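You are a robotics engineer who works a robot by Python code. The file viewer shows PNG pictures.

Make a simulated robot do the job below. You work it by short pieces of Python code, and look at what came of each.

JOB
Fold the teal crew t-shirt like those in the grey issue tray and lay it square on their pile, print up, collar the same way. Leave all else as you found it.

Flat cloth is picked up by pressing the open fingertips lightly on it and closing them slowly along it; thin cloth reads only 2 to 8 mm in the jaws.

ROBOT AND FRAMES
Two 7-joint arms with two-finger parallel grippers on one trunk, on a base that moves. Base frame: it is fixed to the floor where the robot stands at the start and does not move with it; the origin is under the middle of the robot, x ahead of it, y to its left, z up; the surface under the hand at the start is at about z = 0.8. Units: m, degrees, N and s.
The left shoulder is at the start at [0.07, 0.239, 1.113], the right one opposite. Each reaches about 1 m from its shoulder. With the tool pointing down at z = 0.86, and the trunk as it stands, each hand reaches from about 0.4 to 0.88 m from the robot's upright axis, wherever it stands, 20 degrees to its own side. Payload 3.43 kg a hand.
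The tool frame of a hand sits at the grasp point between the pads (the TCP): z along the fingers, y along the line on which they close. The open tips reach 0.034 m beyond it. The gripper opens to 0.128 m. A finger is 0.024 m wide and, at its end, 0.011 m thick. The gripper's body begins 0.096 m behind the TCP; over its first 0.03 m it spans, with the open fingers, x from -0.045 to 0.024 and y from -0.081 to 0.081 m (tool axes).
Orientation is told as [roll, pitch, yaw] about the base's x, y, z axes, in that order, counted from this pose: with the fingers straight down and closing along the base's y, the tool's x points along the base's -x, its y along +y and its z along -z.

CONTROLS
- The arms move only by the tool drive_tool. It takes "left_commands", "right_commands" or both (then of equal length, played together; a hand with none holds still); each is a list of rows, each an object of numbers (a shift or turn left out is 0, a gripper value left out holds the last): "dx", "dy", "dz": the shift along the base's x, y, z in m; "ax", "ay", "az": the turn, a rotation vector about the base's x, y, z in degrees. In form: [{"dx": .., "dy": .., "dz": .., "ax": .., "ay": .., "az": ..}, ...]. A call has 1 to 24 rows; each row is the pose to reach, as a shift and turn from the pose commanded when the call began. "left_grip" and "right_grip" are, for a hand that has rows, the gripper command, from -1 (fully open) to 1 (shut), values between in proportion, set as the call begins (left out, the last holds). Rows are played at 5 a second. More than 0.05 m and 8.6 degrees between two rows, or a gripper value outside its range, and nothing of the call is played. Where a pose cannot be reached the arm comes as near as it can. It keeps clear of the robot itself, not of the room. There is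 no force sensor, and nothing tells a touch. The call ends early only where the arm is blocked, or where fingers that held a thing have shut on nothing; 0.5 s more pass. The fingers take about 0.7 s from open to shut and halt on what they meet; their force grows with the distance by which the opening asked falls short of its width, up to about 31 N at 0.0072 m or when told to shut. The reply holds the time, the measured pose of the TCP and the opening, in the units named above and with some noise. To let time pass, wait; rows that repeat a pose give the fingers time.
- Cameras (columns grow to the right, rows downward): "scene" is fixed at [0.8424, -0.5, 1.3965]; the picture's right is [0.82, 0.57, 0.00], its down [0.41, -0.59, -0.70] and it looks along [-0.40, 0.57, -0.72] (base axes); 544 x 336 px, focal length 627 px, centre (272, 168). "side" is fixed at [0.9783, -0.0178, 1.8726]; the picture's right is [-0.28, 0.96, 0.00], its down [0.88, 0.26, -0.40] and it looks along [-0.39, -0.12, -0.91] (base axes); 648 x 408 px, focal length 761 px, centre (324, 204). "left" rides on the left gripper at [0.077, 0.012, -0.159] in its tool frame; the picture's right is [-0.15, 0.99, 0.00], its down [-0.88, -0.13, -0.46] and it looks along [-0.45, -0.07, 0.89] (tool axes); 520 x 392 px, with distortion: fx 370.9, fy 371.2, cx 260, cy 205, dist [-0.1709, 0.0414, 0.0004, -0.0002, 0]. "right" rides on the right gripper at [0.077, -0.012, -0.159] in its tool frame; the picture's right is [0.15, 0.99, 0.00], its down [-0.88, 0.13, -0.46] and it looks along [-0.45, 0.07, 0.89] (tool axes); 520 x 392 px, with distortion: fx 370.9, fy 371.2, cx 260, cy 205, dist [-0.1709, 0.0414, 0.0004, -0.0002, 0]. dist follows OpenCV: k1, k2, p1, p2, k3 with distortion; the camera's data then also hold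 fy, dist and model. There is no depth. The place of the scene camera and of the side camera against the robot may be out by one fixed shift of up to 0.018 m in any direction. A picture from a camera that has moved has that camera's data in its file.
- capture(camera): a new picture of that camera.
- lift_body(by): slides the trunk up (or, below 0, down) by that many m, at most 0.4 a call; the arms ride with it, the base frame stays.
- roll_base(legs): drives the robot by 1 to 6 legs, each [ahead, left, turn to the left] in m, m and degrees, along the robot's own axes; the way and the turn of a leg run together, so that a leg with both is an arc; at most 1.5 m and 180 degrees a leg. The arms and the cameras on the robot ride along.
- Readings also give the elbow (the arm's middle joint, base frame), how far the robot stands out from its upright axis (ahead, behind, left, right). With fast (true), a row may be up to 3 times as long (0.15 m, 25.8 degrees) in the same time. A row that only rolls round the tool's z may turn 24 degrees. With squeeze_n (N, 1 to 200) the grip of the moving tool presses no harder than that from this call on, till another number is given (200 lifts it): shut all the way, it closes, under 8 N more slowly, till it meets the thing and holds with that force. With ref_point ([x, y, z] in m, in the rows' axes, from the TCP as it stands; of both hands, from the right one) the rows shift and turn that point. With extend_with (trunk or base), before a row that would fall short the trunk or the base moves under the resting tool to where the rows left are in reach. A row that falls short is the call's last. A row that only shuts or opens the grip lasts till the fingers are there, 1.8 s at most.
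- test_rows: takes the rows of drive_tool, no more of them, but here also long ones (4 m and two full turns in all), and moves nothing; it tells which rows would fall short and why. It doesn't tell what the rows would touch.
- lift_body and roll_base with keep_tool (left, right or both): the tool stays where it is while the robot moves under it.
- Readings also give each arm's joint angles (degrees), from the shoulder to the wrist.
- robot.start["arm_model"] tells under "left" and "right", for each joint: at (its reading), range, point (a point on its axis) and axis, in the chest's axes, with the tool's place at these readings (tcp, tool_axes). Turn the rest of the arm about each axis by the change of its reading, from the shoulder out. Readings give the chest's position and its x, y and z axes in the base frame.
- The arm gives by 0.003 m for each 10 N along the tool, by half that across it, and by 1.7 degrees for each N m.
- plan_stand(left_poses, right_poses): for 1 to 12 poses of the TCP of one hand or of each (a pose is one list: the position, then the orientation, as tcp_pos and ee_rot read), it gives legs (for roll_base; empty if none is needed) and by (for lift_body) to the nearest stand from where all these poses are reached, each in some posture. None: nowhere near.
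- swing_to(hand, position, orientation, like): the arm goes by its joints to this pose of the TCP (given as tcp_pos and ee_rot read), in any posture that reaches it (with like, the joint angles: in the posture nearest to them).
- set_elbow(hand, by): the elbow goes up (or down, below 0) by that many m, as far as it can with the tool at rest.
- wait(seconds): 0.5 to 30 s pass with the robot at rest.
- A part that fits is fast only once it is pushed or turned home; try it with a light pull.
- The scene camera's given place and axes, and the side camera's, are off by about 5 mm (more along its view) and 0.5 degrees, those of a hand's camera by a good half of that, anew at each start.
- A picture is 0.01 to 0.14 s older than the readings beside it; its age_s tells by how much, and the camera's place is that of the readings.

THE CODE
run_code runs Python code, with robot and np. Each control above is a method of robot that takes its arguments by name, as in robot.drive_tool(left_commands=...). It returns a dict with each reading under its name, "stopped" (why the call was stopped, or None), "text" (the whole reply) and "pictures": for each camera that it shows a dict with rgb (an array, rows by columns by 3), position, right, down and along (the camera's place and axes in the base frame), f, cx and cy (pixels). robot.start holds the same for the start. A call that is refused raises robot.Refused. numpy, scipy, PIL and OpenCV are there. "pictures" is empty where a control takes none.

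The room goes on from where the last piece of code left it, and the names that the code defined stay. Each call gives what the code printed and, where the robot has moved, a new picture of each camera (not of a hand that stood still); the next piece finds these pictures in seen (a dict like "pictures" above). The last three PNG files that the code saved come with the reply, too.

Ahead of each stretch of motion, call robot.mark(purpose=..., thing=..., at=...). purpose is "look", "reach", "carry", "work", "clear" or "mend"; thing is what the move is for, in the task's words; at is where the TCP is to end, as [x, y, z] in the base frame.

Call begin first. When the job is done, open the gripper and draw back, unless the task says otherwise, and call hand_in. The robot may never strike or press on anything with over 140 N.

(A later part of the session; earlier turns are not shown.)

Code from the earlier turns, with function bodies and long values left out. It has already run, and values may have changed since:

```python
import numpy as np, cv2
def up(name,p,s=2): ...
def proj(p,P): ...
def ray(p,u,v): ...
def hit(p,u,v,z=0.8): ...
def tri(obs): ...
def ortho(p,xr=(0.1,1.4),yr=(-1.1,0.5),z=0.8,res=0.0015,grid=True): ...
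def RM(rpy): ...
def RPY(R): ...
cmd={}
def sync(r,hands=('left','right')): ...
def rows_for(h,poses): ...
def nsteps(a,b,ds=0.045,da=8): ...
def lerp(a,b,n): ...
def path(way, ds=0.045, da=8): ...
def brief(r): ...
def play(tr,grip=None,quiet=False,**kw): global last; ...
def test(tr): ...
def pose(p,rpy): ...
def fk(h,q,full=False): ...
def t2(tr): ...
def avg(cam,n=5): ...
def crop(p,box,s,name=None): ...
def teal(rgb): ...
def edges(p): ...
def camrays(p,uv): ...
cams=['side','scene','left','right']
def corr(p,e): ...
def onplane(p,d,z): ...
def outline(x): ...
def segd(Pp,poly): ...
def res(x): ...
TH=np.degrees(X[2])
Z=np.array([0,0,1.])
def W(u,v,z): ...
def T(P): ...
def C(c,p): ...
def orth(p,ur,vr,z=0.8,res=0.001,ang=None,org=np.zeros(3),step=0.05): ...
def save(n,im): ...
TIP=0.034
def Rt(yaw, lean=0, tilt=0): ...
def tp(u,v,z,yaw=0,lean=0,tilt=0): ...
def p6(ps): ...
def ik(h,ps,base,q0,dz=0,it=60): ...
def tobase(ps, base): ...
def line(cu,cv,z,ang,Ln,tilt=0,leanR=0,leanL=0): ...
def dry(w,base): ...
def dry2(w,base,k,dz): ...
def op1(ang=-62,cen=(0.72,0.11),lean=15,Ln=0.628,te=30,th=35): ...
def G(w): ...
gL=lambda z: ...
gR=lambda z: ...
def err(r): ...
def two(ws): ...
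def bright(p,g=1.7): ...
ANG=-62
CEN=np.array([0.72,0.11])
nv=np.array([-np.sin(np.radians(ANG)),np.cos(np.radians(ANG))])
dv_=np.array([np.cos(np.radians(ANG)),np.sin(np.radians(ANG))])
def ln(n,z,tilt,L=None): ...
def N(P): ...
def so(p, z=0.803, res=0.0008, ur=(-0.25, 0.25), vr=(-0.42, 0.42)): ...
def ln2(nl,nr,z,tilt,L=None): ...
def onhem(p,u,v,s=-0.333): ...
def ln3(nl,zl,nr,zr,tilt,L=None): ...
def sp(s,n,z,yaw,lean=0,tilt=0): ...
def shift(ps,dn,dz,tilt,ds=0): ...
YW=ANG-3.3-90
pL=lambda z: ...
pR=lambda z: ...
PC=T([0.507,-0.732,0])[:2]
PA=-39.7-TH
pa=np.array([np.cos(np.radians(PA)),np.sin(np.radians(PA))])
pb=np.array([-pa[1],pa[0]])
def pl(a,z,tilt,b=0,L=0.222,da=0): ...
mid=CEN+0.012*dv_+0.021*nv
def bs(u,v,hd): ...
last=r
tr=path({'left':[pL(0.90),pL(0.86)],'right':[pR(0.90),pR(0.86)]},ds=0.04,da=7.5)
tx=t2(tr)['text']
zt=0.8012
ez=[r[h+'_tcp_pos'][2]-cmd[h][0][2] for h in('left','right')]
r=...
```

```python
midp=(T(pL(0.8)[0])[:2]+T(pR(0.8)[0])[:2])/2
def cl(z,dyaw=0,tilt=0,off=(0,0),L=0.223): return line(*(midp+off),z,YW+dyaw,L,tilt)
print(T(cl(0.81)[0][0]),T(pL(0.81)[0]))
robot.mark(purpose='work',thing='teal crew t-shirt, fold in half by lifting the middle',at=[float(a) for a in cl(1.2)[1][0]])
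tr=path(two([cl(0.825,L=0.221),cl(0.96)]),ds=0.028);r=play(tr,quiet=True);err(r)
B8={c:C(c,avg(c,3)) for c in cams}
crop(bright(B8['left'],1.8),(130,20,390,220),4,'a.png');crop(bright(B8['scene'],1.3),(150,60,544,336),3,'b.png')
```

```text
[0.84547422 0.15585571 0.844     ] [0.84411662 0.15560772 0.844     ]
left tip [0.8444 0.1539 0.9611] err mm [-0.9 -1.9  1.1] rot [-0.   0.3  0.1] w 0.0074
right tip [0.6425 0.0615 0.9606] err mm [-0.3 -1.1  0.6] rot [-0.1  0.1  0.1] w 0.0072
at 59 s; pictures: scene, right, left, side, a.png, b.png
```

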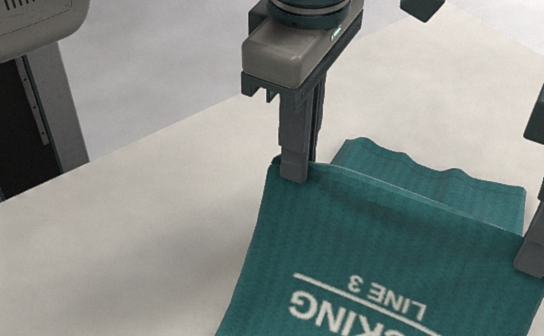

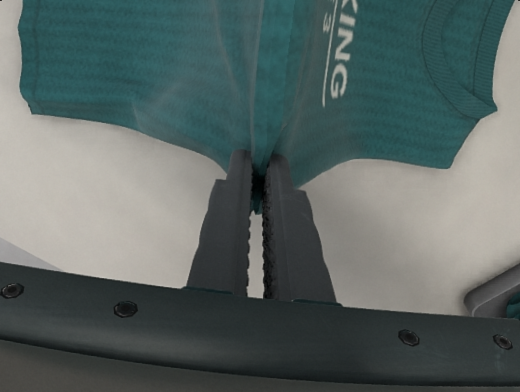

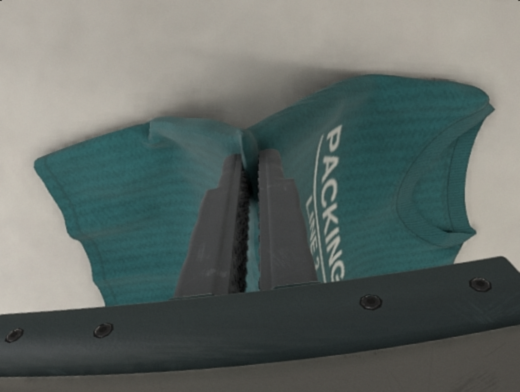

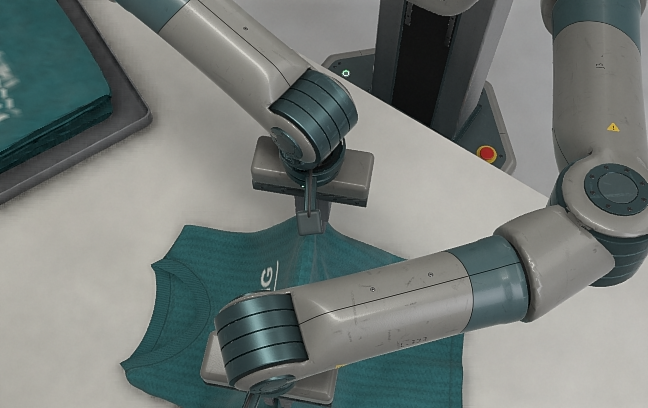

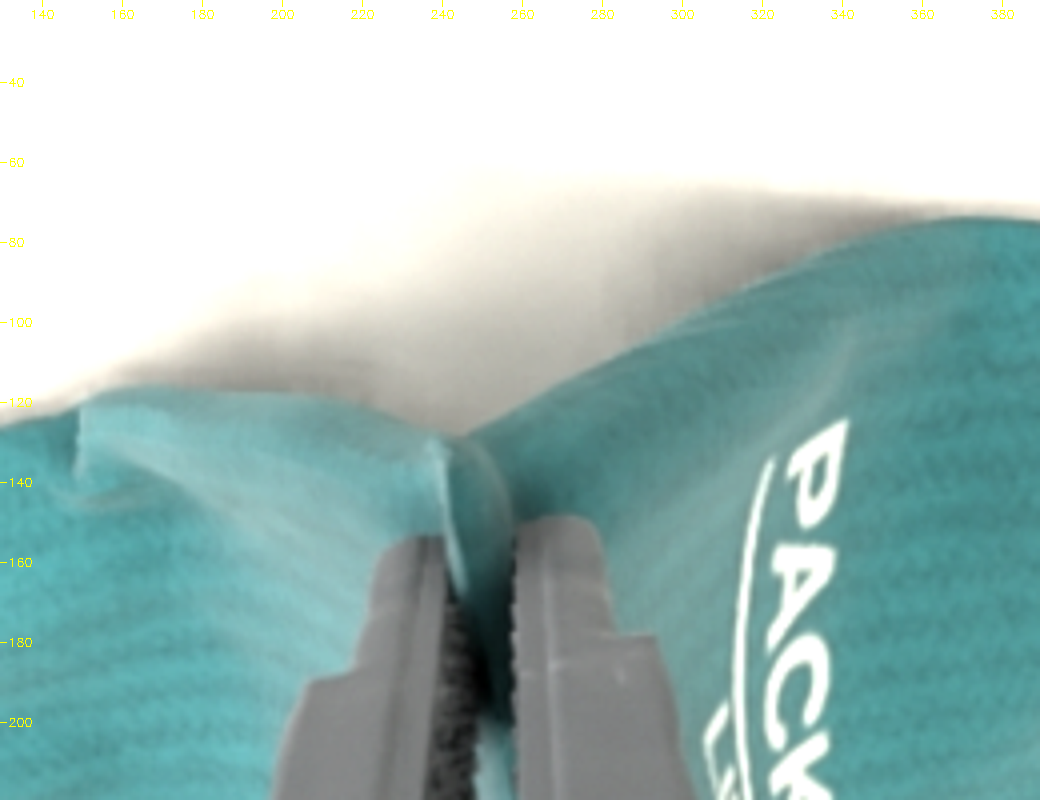

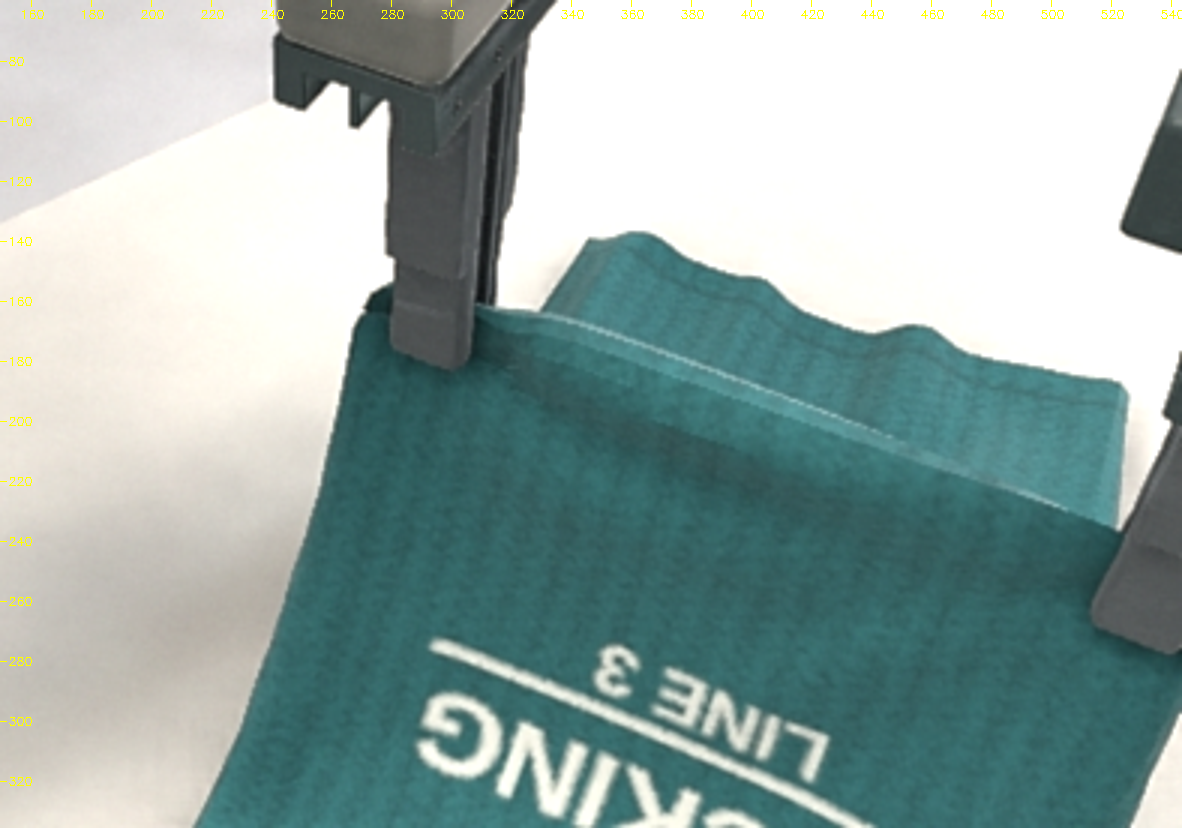

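```python
bn=last['robot x, y, heading']
for dz in(0.15,0.2):
  for b2 in[(0.10,-0.30,-21.7),(0.07,-0.29,-21.7),(0.05,-0.28,-21.7)]:
    B_2=(*bs(*b2),dz)
    w2=[pl(0.0,1.22,25),pl(0.21,1.21,35),pl(0.19,1.16,35),pl(0.0,1.0,40),pl(-0.138,0.88,42),pl(-0.175,0.91,38),pl(-0.19,0.99,10)]
    a0,b0=cl(1.2,25,8,(-0.03,-0.08))
    tr={'left':[tobase(a0,(*bn,dz))]+[tobase(a,B_2) for a,b in w2],'right':[tobase(b0,(*bn,dz))]+[tobase(b,B_2) for a,b in w2]}
    print(dz,b2,t2(tr)['text'][:500],'\n')
```

```text
0.15 (0.1, -0.3, -21.7) left hand would fall short: row 7 (row 7: joint 4 at its end (1 is at the shoulder); short by 0.008 m and 1.0 degrees; another posture of the arm reaches the last pose; with extend_with the robot looks for a place from which the rows are in reach)
right hand would fall short: row 7 (row 7: joint 4 at its end (1 is at the shoulder); short by 0.009 m and 1.0 degrees; another posture of the arm reaches the last pose; with extend_with the robot looks for a place from which the rows are in reach) 

0.15 (0.07, -0.29, -21.7) every row is in reach 

0.15 (0.05, -0.28, -21.7) every row is in reach 

0.2 (0.1, -0.3, -21.7) every row is in reach 

0.2 (0.07, -0.29, -21.7) every row is in reach 

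0.2 (0.05, -0.28, -21.7) every row is in reach
at 59 s; pictures: scene, side
```

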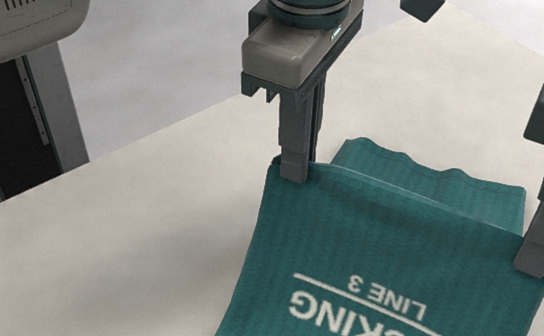

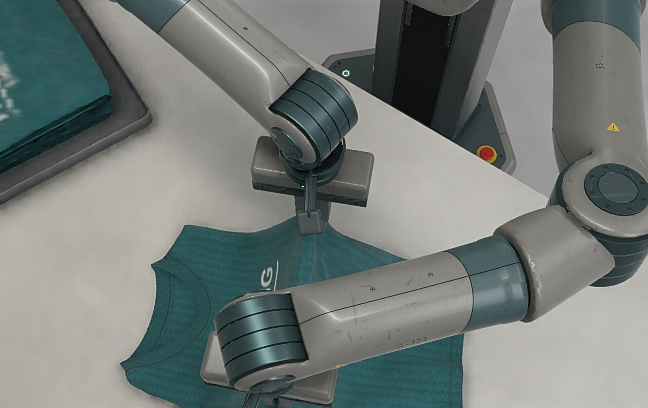

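```python
robot.mark(purpose='carry',thing='teal crew t-shirt, to the pile in the grey issue tray',at=[float(a) for a in pl(-0.138,0.88,42)[1][0]])
r=robot.lift_body(by=0.2);last=r;brief(r)
old=dict(cmd);dzc=r['chest position'][2]-1.1126
for h in cmd: cmd[h]=(cmd[h][0]+0.2*Z,cmd[h][1])
err(r)
if not r['stopped']:
    w=[line(0.74,0.03,1.20,YW+28,0.223,8),line(0.73,-0.08,1.23,-90,0.223,22)]
    tr=path(two(w),ds=0.025,da=5);tx=t2(tr)['text'];print(len(tr['left']),tx[:400])
    if tx.startswith('every'):
        r=play(tr);err(r)
```

```text
t 62.2 stopped None
  left [0.8517, -0.1143, 1.1929] [0.0, -0.3, -173.2] w 0.0074 q [104.3, 29.0, -97.9, 69.0, 102.0, -93.7, -116.0] elb [0.637, 0.151, 1.405]
  right [0.63, -0.1403, 1.1928] [0.1, -0.1, -173.2] w 0.0072 q [114.3, -2.2, -102.3, 87.3, -64.8, 79.0, 60.0] elb [0.464, -0.434, 1.482]
  base [0.0809, -0.1101, -17.7] chest [0.0887, -0.1121, 1.3126]
left tip [0.8453 0.1539 1.1589] err mm [-0.  -1.9 -1.1] rot [-0.   0.3  0.1] w 0.0074
right tip [0.6425 0.0608 1.1588] err mm [-0.3 -1.8 -1.2] rot [-0.1  0.1  0.1] w 0.0072
14 every row is in reach
t 66.0 stopped None
  left [0.6914, -0.1935, 1.2623] [21.9, -0.1, -107.8] w 0.0072 q [117.7, 30.7, -98.5, 111.3, 92.4, -82.9, -10.1] elb [0.606, 0.173, 1.487]
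  right [0.6217, -0.4051, 1.2614] [21.9, 0.0, -108.0] w 0.0072 q [119.0, 31.8, -100.3, 112.2, -87.1, 81.8, -9.9] elb [0.336, -0.652, 1.492]
  base [0.0809, -0.1101, -17.6] chest [0.0876, -0.113, 1.3119]
left tip [0.7301 0.0291 1.2308] err mm [ 0.1 -2.3  0.8] rot [-0.1  0.1  0.2] w 0.0072
right tip [ 0.729  -0.1936  1.2299] err mm [-0.9 -2.1 -0.1] rot [ 0.   0.1 -0. ] w 0.0072
at 66 s; pictures: scene, right, left, side
```

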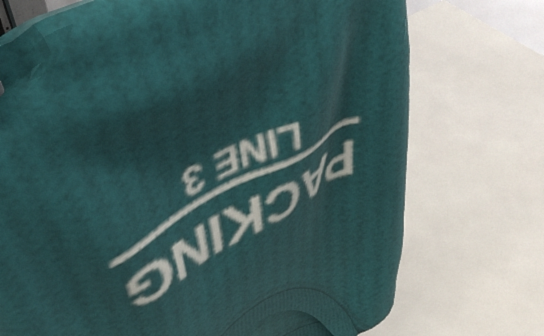

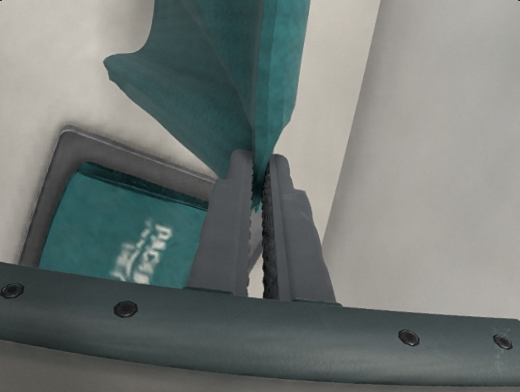

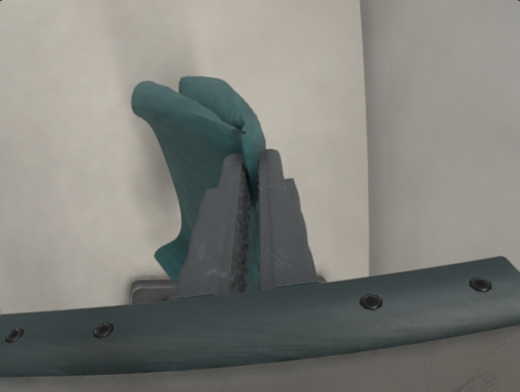

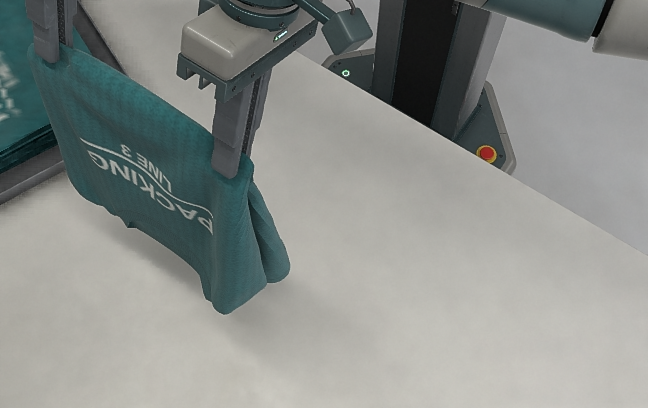

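```python
B9={c:C(c,avg(c,3)) for c in cams}
for nm,ob in dict(hemL=[('side',286,274),('left',139,88)],shL=[('side',226,313),('left',186,80),('scene',372,326)],shL2=[('side',226,313),('left',186,80)]).items():
    Xp,e=tri([(B9[c],u,v) for c,u,v in ob]);print(nm,np.round(T(Xp),3),e)
for z in(0.9,0.92,0.94): print(z,'hemR',np.round(T(hit(B9['right'],105,62,z)),3),np.round(T(hit(B9['left'],155,252,z)),3),'tipR',np.round(T(hit(B9['side'],128,227,z)),3))
crop(bright(B9['side'],1.6),(10,20,310,330),3,'a.png');crop(bright(B9['left'],1.7),(110,50,310,300),4,'b.png');crop(bright(B9['right'],1.5),(80,0,330,220),4,'c.png')
```

```text
hemL [0.698 0.049 0.874] [array([-0.8, -0.2]), array([-0.5, -0.7])]
shL [0.78  0.035 0.88 ] [array([13.9,  1.7]), array([12.1,  4.8]), array([-9.4, -0.5])]
shL2 [0.777 0.026 0.85 ] [array([12.3,  2.5]), array([7.1, 9.2])]
0.9 hemR [ 0.652 -0.184  0.9  ] [ 0.654 -0.192  0.9  ] tipR [ 0.773 -0.16   0.9  ]
0.92 hemR [ 0.652 -0.182  0.92 ] [ 0.654 -0.181  0.92 ] tipR [ 0.776 -0.151  0.92 ]
0.94 hemR [ 0.652 -0.179  0.94 ] [ 0.655 -0.169  0.94 ] tipR [ 0.78  -0.142  0.94 ]
at 67 s; pictures: a.png, b.png, c.png
```

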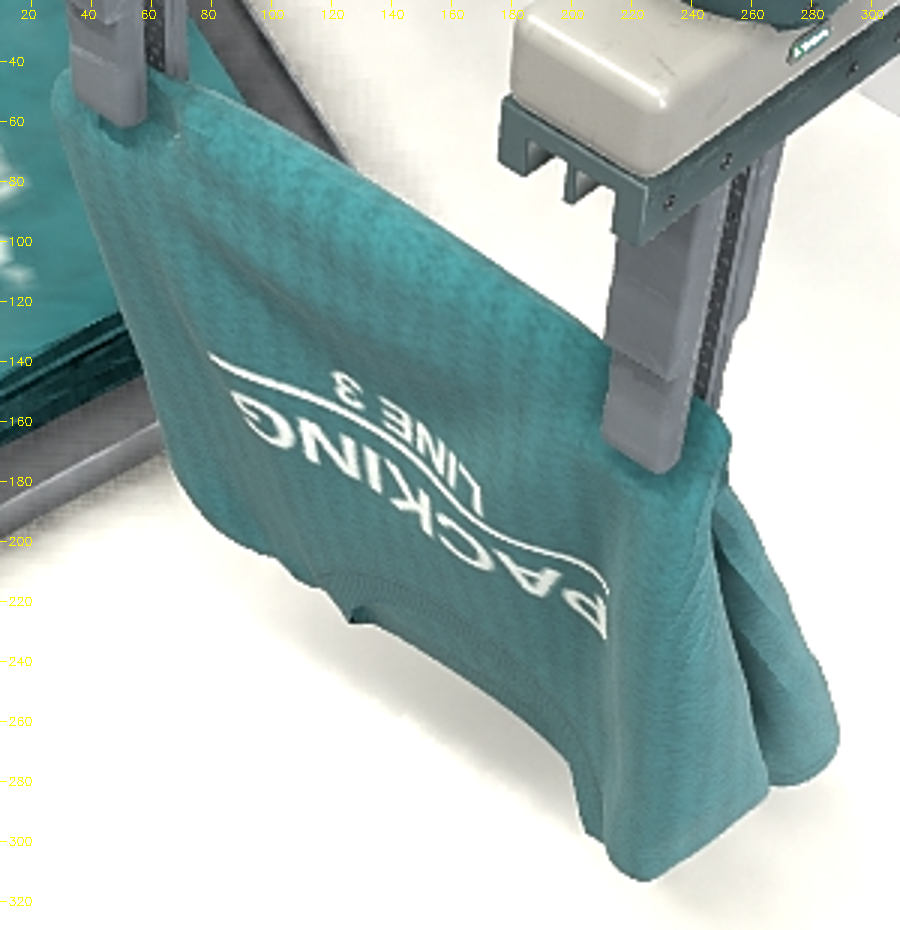

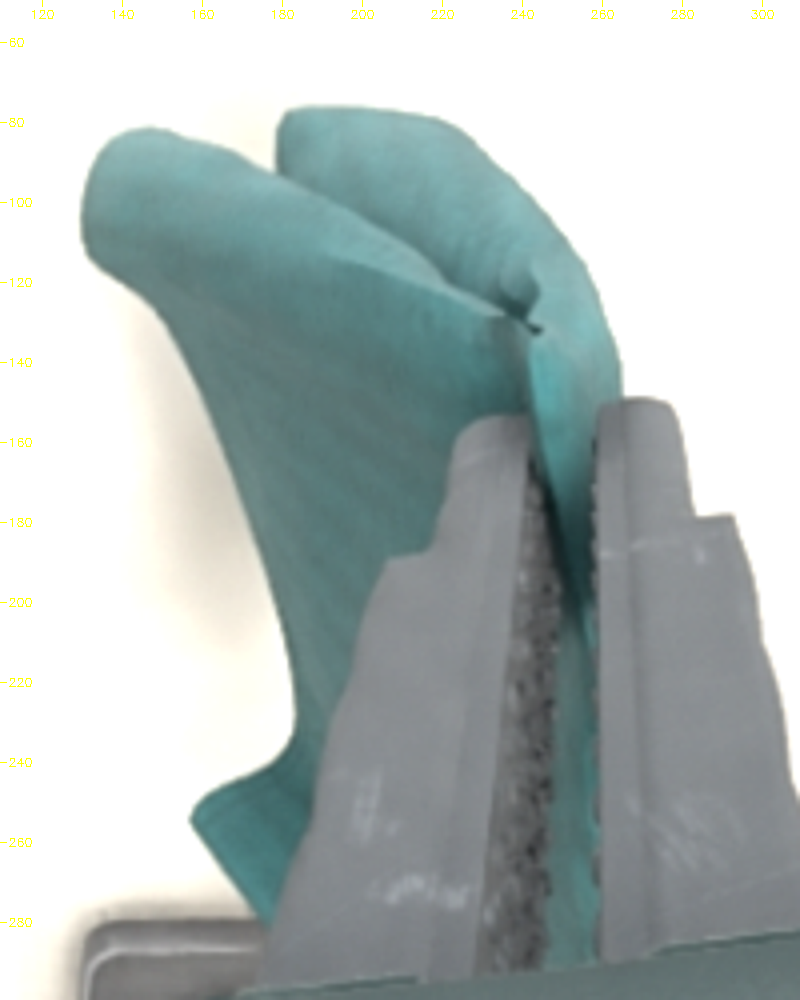

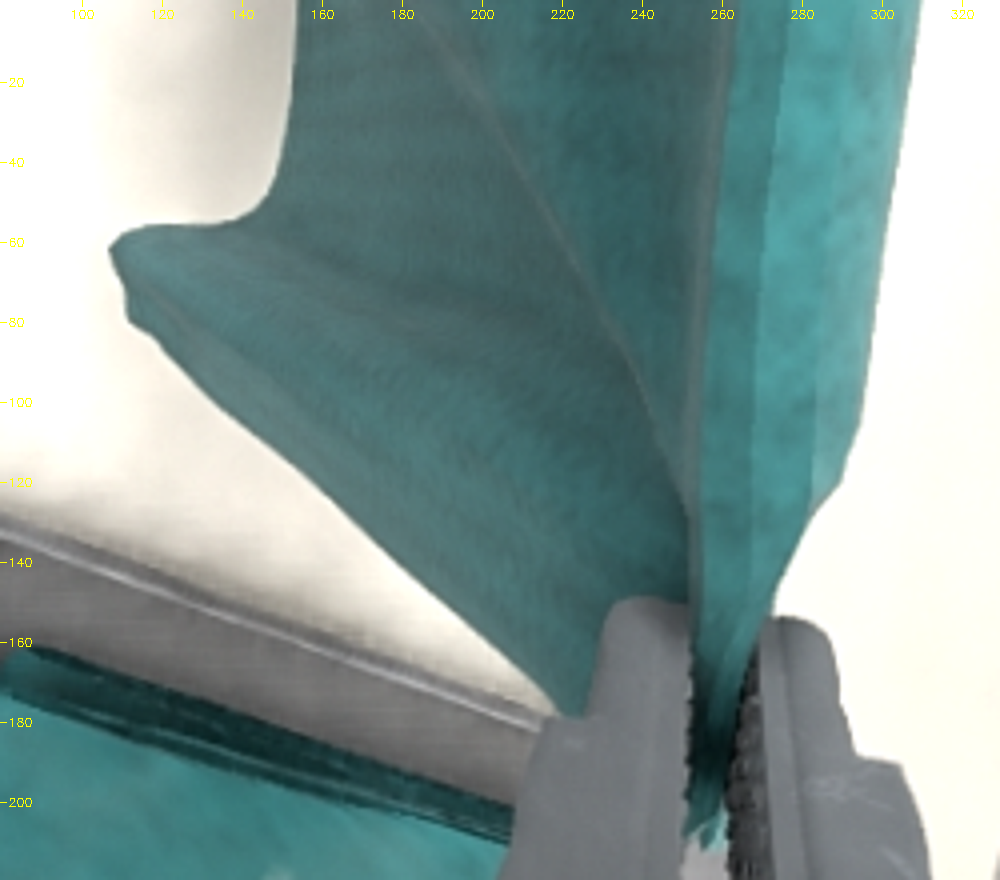

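```python
b0=last['robot x, y, heading'];c0={h:cmd[h] for h in cmd}
r=robot.roll_base(legs=[[0.01,-0.218,-22.0]]);last=r;brief(r);sync(r);err(r)
def PF(P):
    t=T(P);d=t[:2]-PC;return np.round([d@pa,d@pb,t[2]],4)
print('axis',PF([*r['robot x, y, heading'][:2],0]))
B10={c:C(c,avg(c,3)) for c in('left','right','side')}
def po(p,z=0.853,res=0.0006): return orth(p,(-0.26,0.28),(-0.24,0.24),z=z,res=res,ang=TH+PA,org=W(*PC,0))
save('a.png',po(B10['left']));save('b.png',po(B10['right']))
```

```text
t 69.4 stopped None
  left [0.5139, -0.6203, 1.2625] [21.9, 0.1, -130.1] w 0.0072 q [117.7, 30.6, -98.5, 111.3, 92.5, -83.0, -10.0] elb [0.576, -0.247, 1.487]
  right [0.3699, -0.7898, 1.2614] [21.9, 0.0, -130.2] w 0.0072 q [119.0, 31.8, -100.3, 112.1, -87.1, 81.9, -10.2] elb [0.014, -0.907, 1.492]
  base [-0.0167, -0.3112, -39.8] chest [-0.0138, -0.3167, 1.3119]
left tip [ 0.6919 -0.4363  1.231 ] err mm [0. 0. 0.] rot [0. 0. 0.] w 0.0072
right tip [ 0.6072 -0.642   1.2299] err mm [0. 0. 0.] rot [0. 0. 0.] w 0.0072
axis [-0.6717 -0.0108  0.    ]
at 72 s; pictures: scene, right, left, side, a.png, b.png
```

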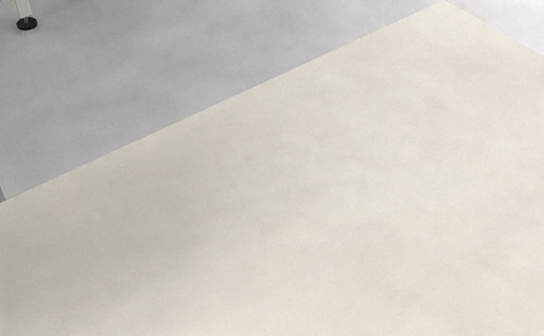

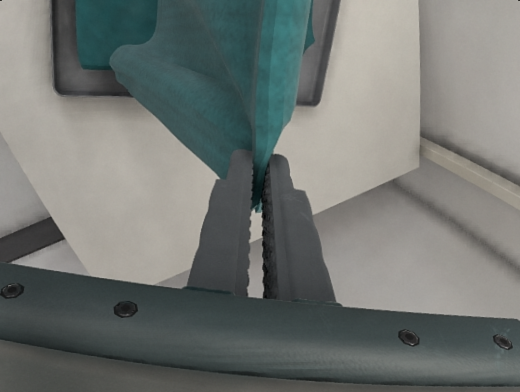

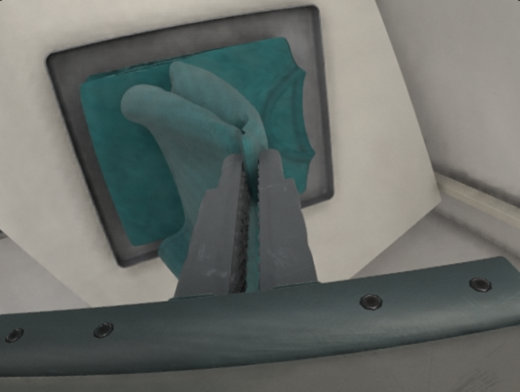

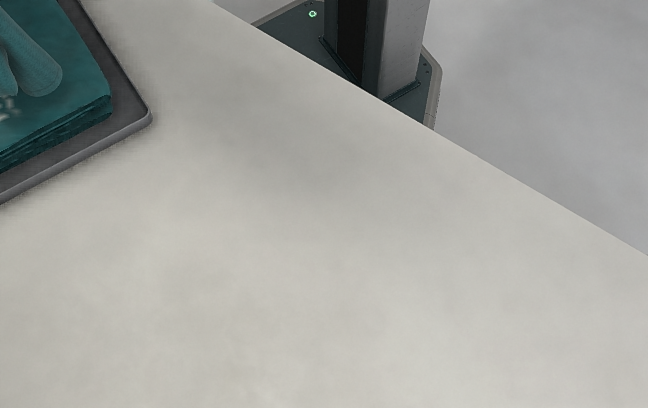

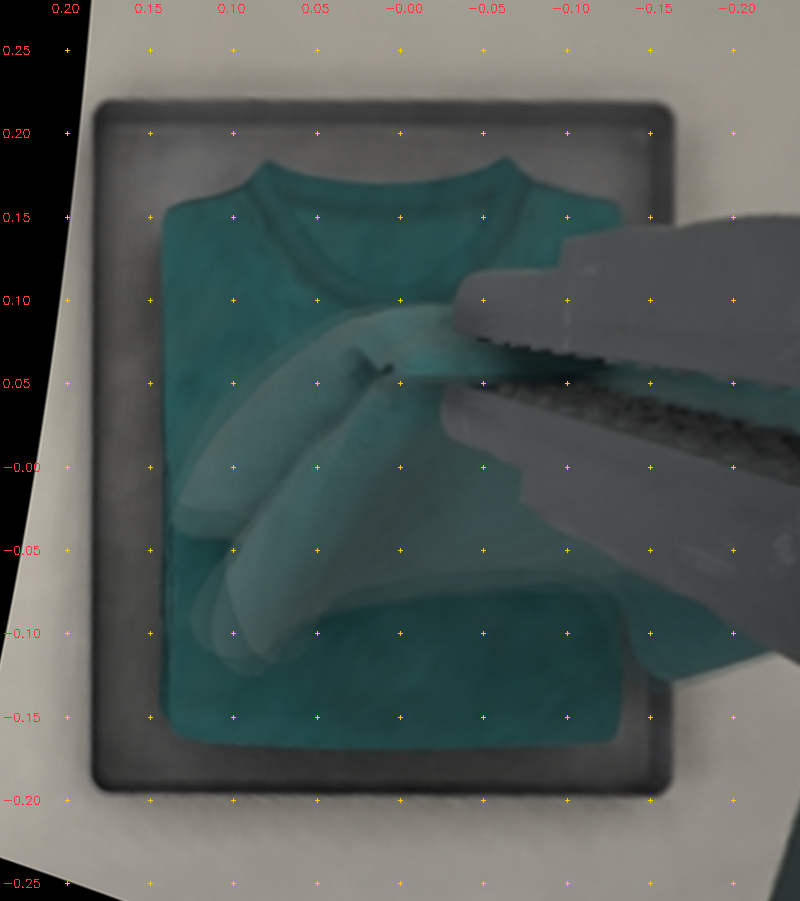

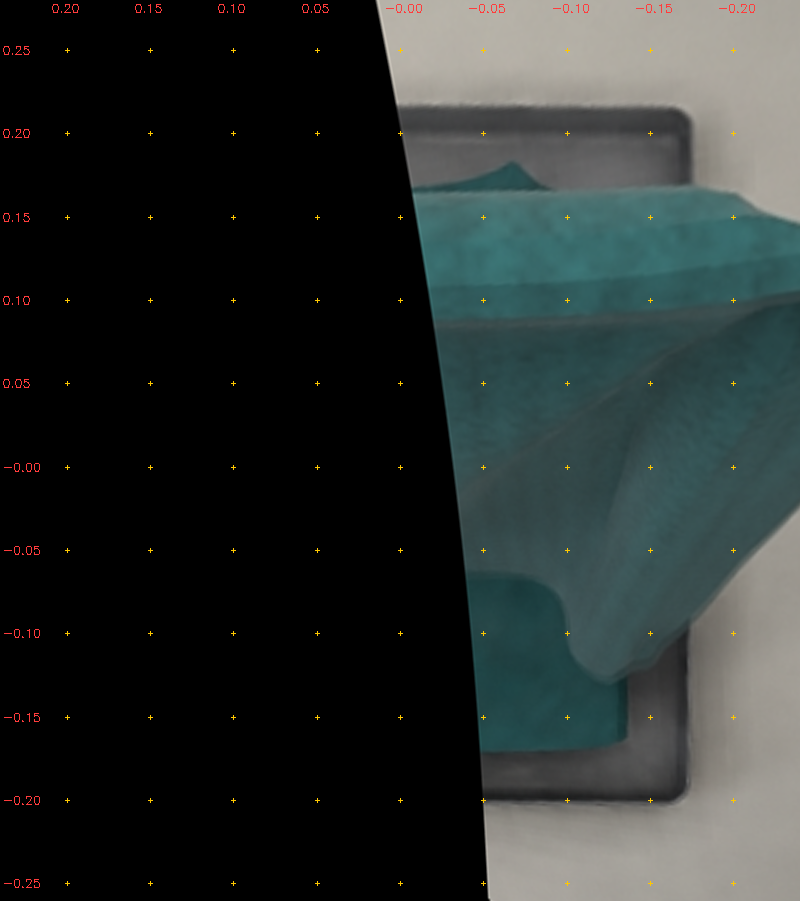

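```python
BO=0.003;LL=0.223
def ease(ws,n):
    # smooth start and stop along a polyline of two-hand poses
    d=path(two(ws),ds=0.002,da=0.4);m=len(d['left'])
    idx=[int(round((0.5-0.5*np.cos(np.pi*k/n))*m))-1 for k in range(1,n+1)]
    return {h:[d[h][max(i,0)] for i in idx] for h in d}
w=[pl(0.10,1.228,30,BO,LL),pl(0.22,1.212,37,BO,LL),pl(0.26,1.19,38,BO,LL),pl(0.265,1.165,38,BO,LL)]
tr=ease(w,15);tx=t2(tr)['text'];print(len(tr['left']),tx[:400])
if tx.startswith('every'):
    r=play(tr);err(r)
```

```text
15 every row is in reach
t 75.3 stopped None
  left [0.7702, -0.797, 1.1912] [37.8, -0.1, -129.8] w 0.0072 q [100.7, 15.7, -101.6, 57.0, 76.1, -60.5, -42.0] elb [0.564, -0.373, 1.384]
  right [0.6285, -0.9692, 1.1914] [38.0, -0.2, -129.8] w 0.007 q [101.1, 11.0, -103.2, 53.9, -102.9, 60.3, -40.7] elb [0.174, -0.848, 1.387]
  base [-0.0166, -0.311, -39.8] chest [-0.0106, -0.3157, 1.3121]
left tip [ 0.9978 -0.5284  1.1643] err mm [ 1.3  3.4 -0.6] rot [ 0.1  0.2 -0.1] w 0.0072
right tip [ 0.9162 -0.736   1.1646] err mm [ 2.2  3.  -0.4] rot [-0.2  0.1 -0.1] w 0.007
at 75 s; pictures: scene, right, left, side
```

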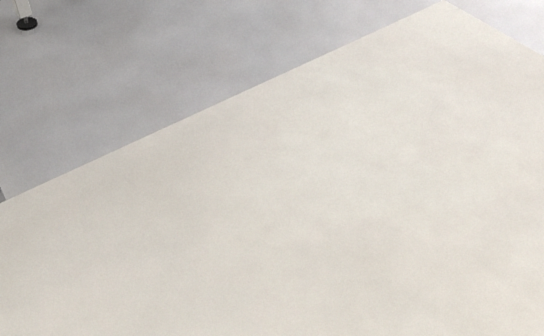

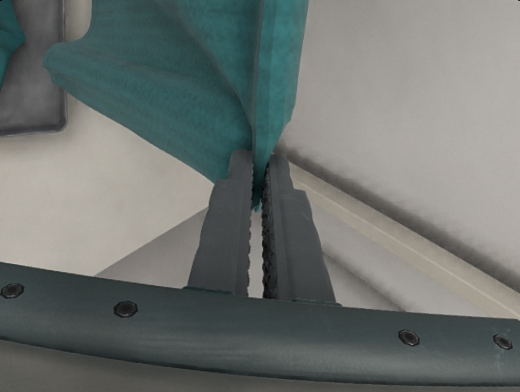

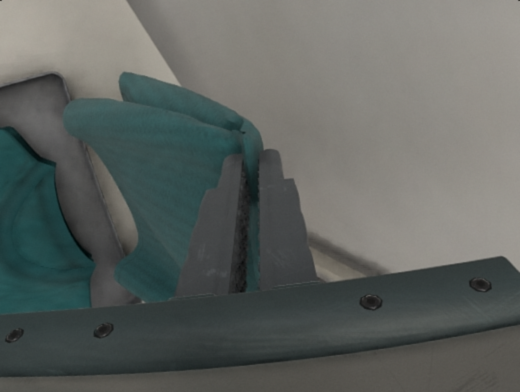

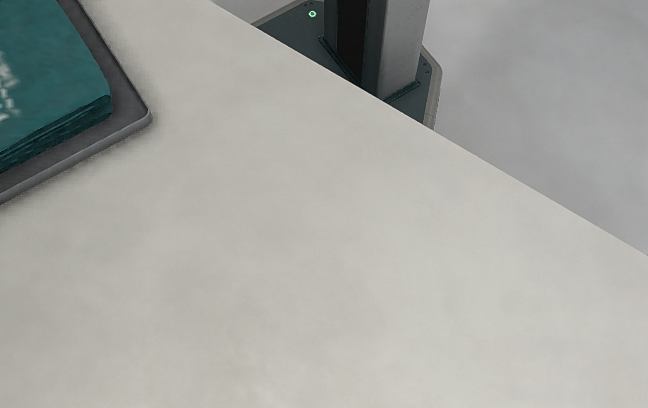

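```python
B11={c:C(c,avg(c,1)) for c in('left','right')}
Xp,e=tri([(B11['right'],44,62),(B11['left'],117,270)]);print(PF(Xp),e)
for z in(0.84,0.855,0.87): print(z,PF(hit(B11['left'],65,118,z)),PF(hit(B11['right'],44,62,z)),PF(hit(B11['left'],120,80,z)))
if 0.82<Xp[2]<0.89:
    w=[pl(0.21,1.15,38,BO,LL),pl(0.13,1.125,38,BO,LL),pl(0.06,1.085,39,BO,LL),pl(-0.02,1.015,40,BO,LL)]
    tr=path(two(w),ds=0.025);tx=t2(tr)['text'];print(len(tr['left']),tx[:400])
    if tx.startswith('every'):
        r=play(tr,quiet=True);err(r)
        B12={c:C(c,avg(c,2)) for c in('left','right','side')}
        crop(bright(B12['left'],1.7),(60,0,460,310),3,'a.png');crop(bright(B12['right'],1.5),(60,0,460,260),3,'b.png')
```

```text
[ 0.2131 -0.0949  0.8365] [array([3.8, 0.2]), array([-2.7,  1. ])]
0.84 [0.2228 0.1306 0.84  ] [ 0.2084 -0.0941  0.84  ] [0.3021 0.1565 0.84  ]
0.855 [0.2208 0.1327 0.855 ] [ 0.2062 -0.0919  0.855 ] [0.2976 0.1577 0.855 ]
0.87 [0.2187 0.1347 0.87  ] [ 0.204  -0.0898  0.87  ] [0.2931 0.1589 0.87  ]
16 every row is in reach
left tip [ 0.7314 -0.4232  1.0147] err mm [-0.4  3.  -0.2] rot [-0.   0.1 -0. ] w 0.0072
right tip [ 0.6503 -0.6308  1.015 ] err mm [ 1.1  2.6 -0. ] rot [-0.2  0.1 -0. ] w 0.007
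at 81 s; pictures: scene, right, left, side, a.png, b.png
```

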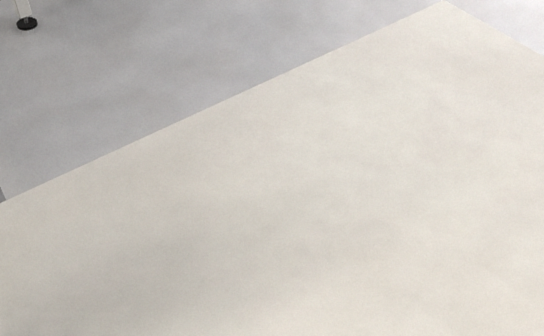

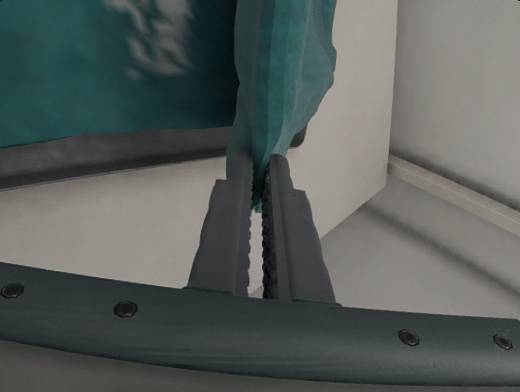

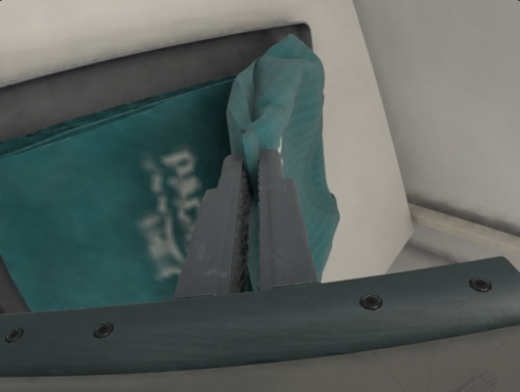

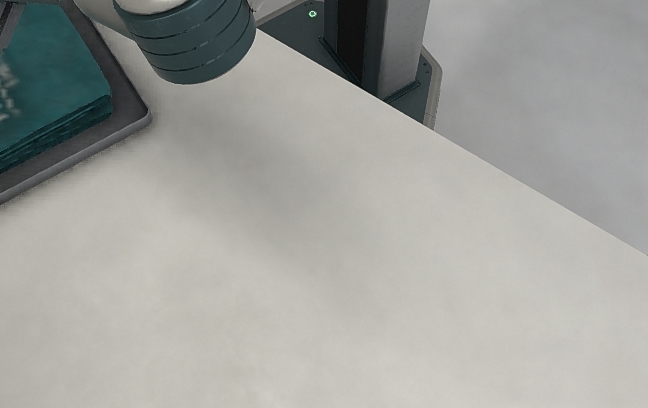

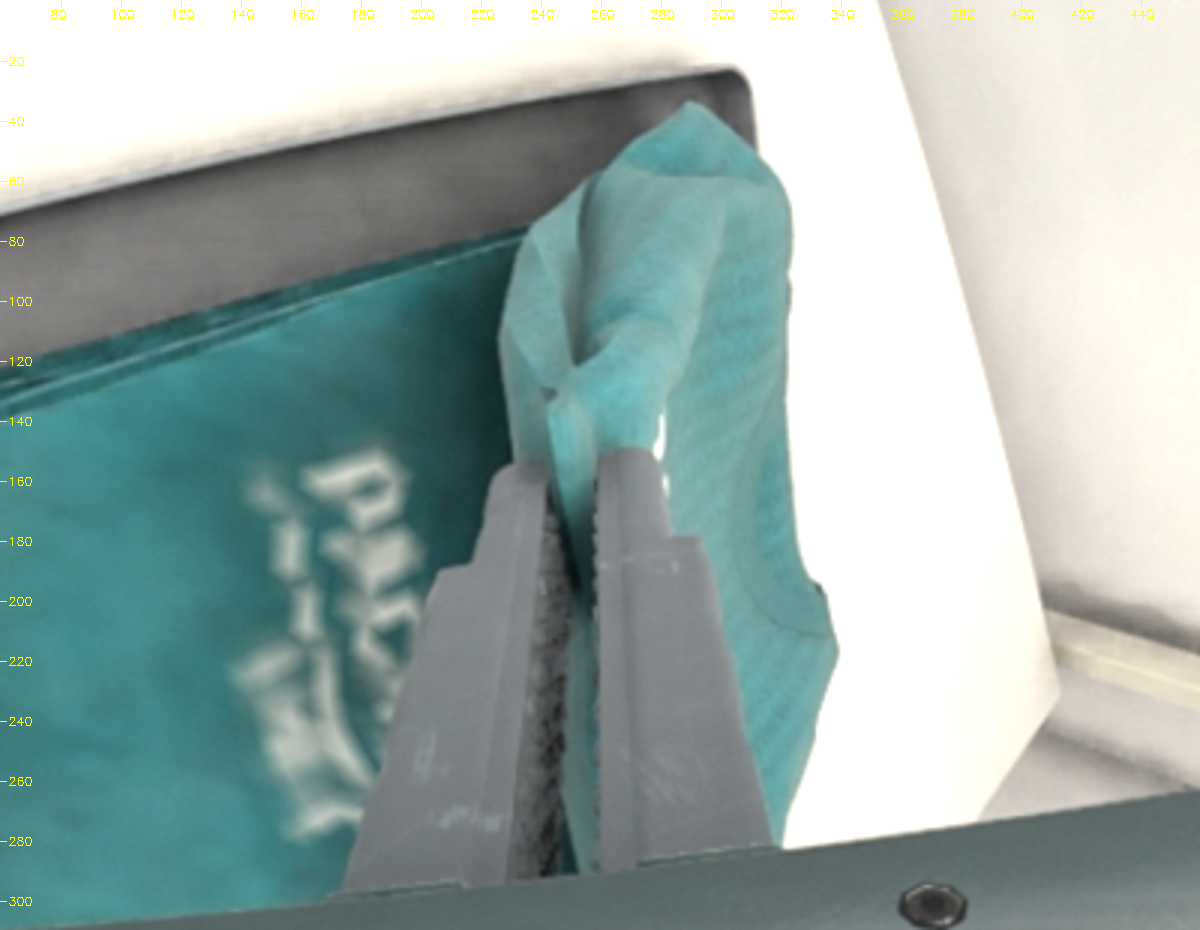

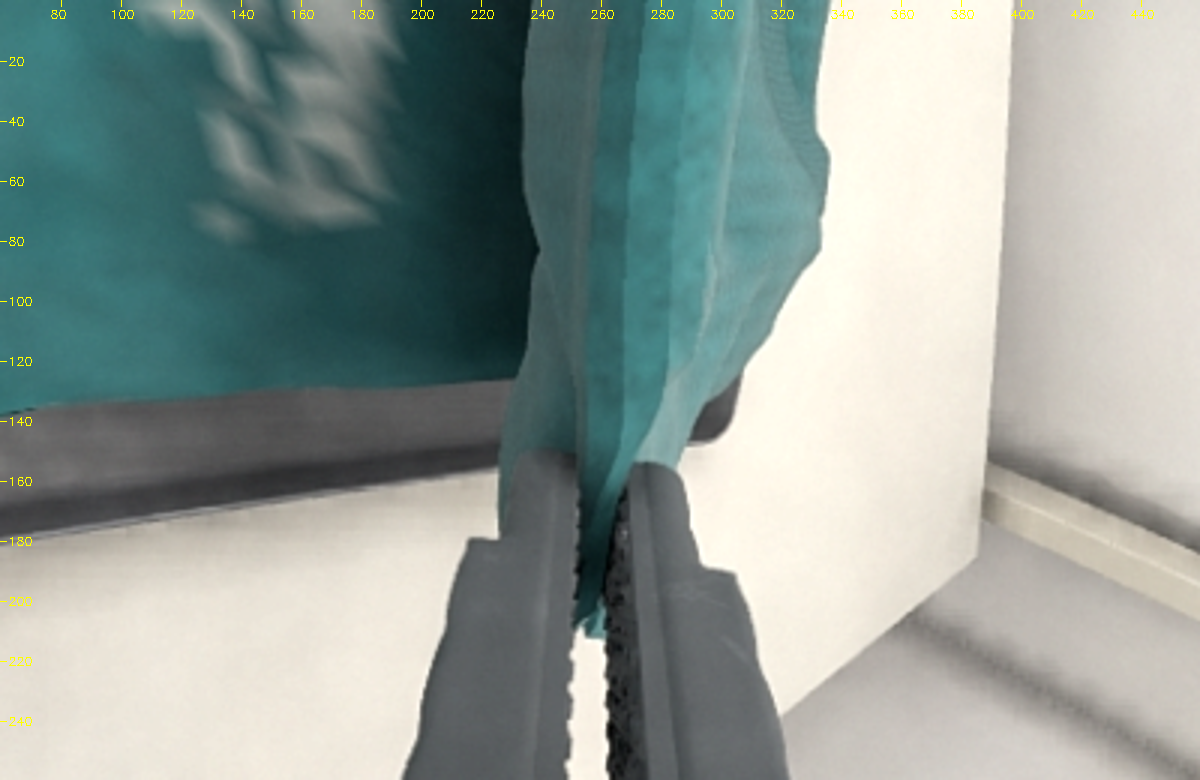

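```python
save('a.png',po(B12['left'],z=0.865));save('b.png',po(B12['right'],z=0.865))
print([PF(hit(B12['left'],289,33,z)) for z in(0.85,0.87,0.89)])
```

```text
[array([0.1771, 0.1772, 0.85  ]), array([0.1576, 0.1783, 0.87  ]), array([0.1381, 0.1794, 0.89  ])]
at 81 s; pictures: a.png, b.png
```

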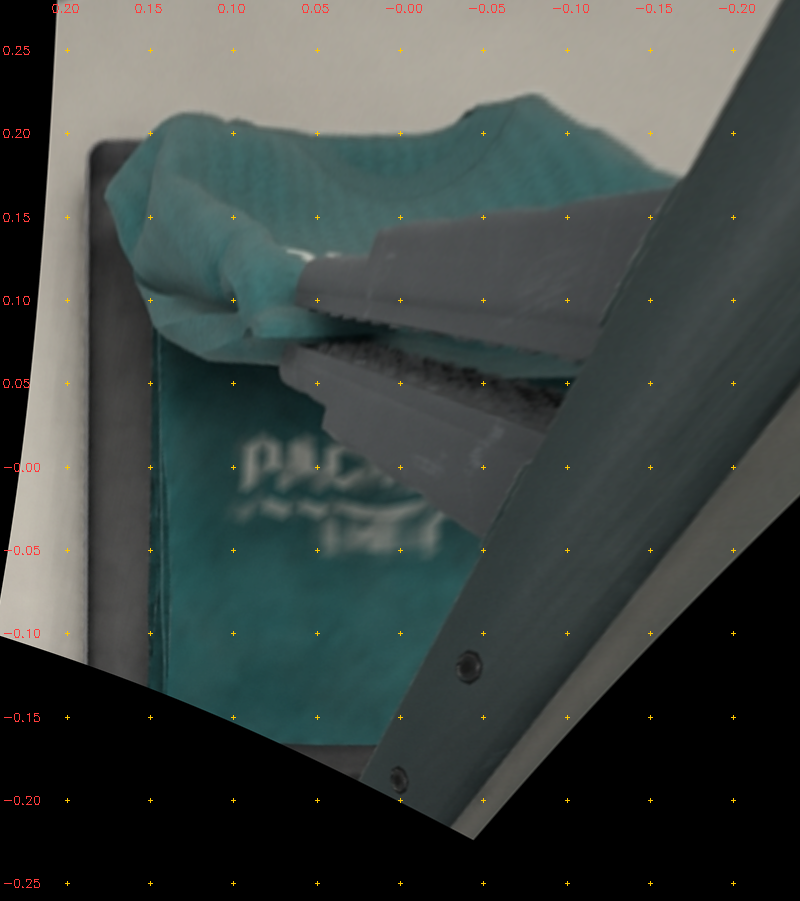

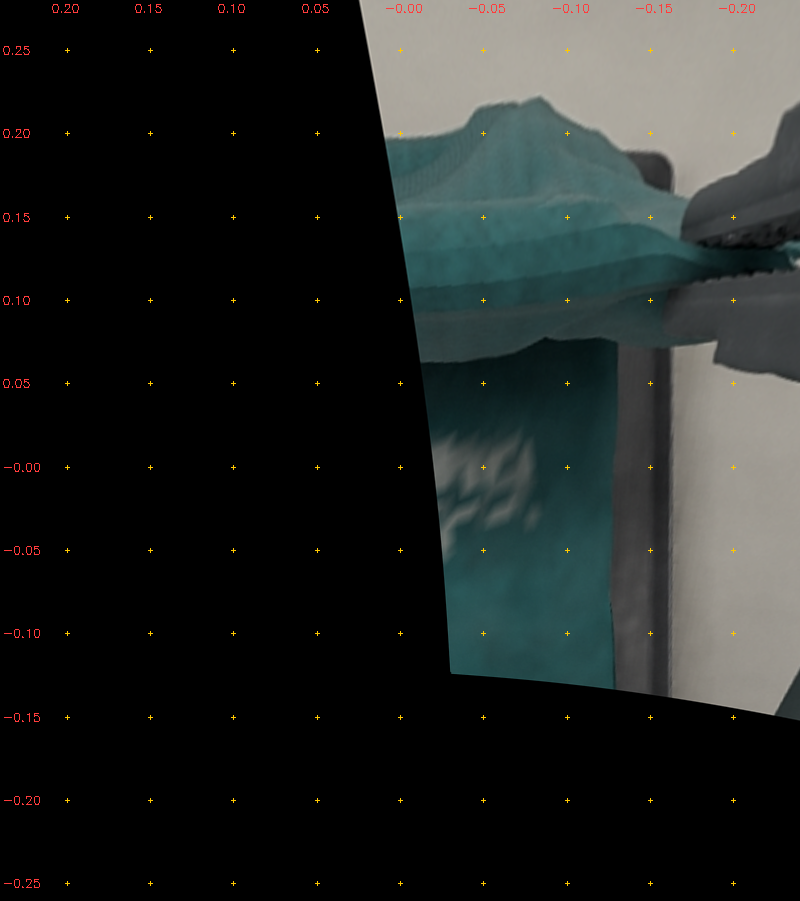

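```python
w=[pl(-0.08,0.955,41,-0.003,LL),pl(-0.122,0.905,43,-0.003,LL),pl(-0.138,0.878,44,-0.002,LL)]
tr=path(two(w),ds=0.022);tx=t2(tr)['text'];print(len(tr['left']),tx[:400])
if tx.startswith('every'):
    r=play(tr);err(r)
    for h in('left','right'): print(PF(np.array(r[h+'_tcp_pos'])+TIP*RM(r[h+'_ee_rot'])[:,2]))
    B13={c:C(c,avg(c,2)) for c in('left','right','side')}
    save('a.png',po(B13['left'],z=0.875));save('b.png',po(B13['right'],z=0.875));crop(bright(B13['side'],1.5),(0,0,170,210),5,'c.png')
```

```text
10 every row is in reach
t 83.6 stopped None
  left [0.4533, -0.5418, 0.9024] [44.0, -0.1, -129.7] w 0.0074 q [75.8, 28.6, -123.0, 132.3, 12.6, -92.3, 30.0] elb [0.593, -0.272, 1.2]
  right [0.312, -0.7133, 0.9031] [43.9, 0.0, -129.7] w 0.007 q [79.1, 22.7, -126.0, 130.7, -164.0, 92.4, 35.0] elb [0.096, -0.901, 1.217]
  base [-0.0166, -0.311, -39.8] chest [-0.0124, -0.3142, 1.3123]
left tip [ 0.6202 -0.3844  0.8779] err mm [-0.2  2.8 -0.1] rot [-0.1  0.1  0. ] w 0.0074
right tip [ 0.5387 -0.591   0.8786] err mm [0.9 3.2 0.6] rot [ 0.1  0.1 -0. ] w 0.007
[-0.1392  0.112   0.8779]
[-0.1384 -0.1102  0.8786]
at 84 s; pictures: scene, right, left, side, a.png, b.png, c.png
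```

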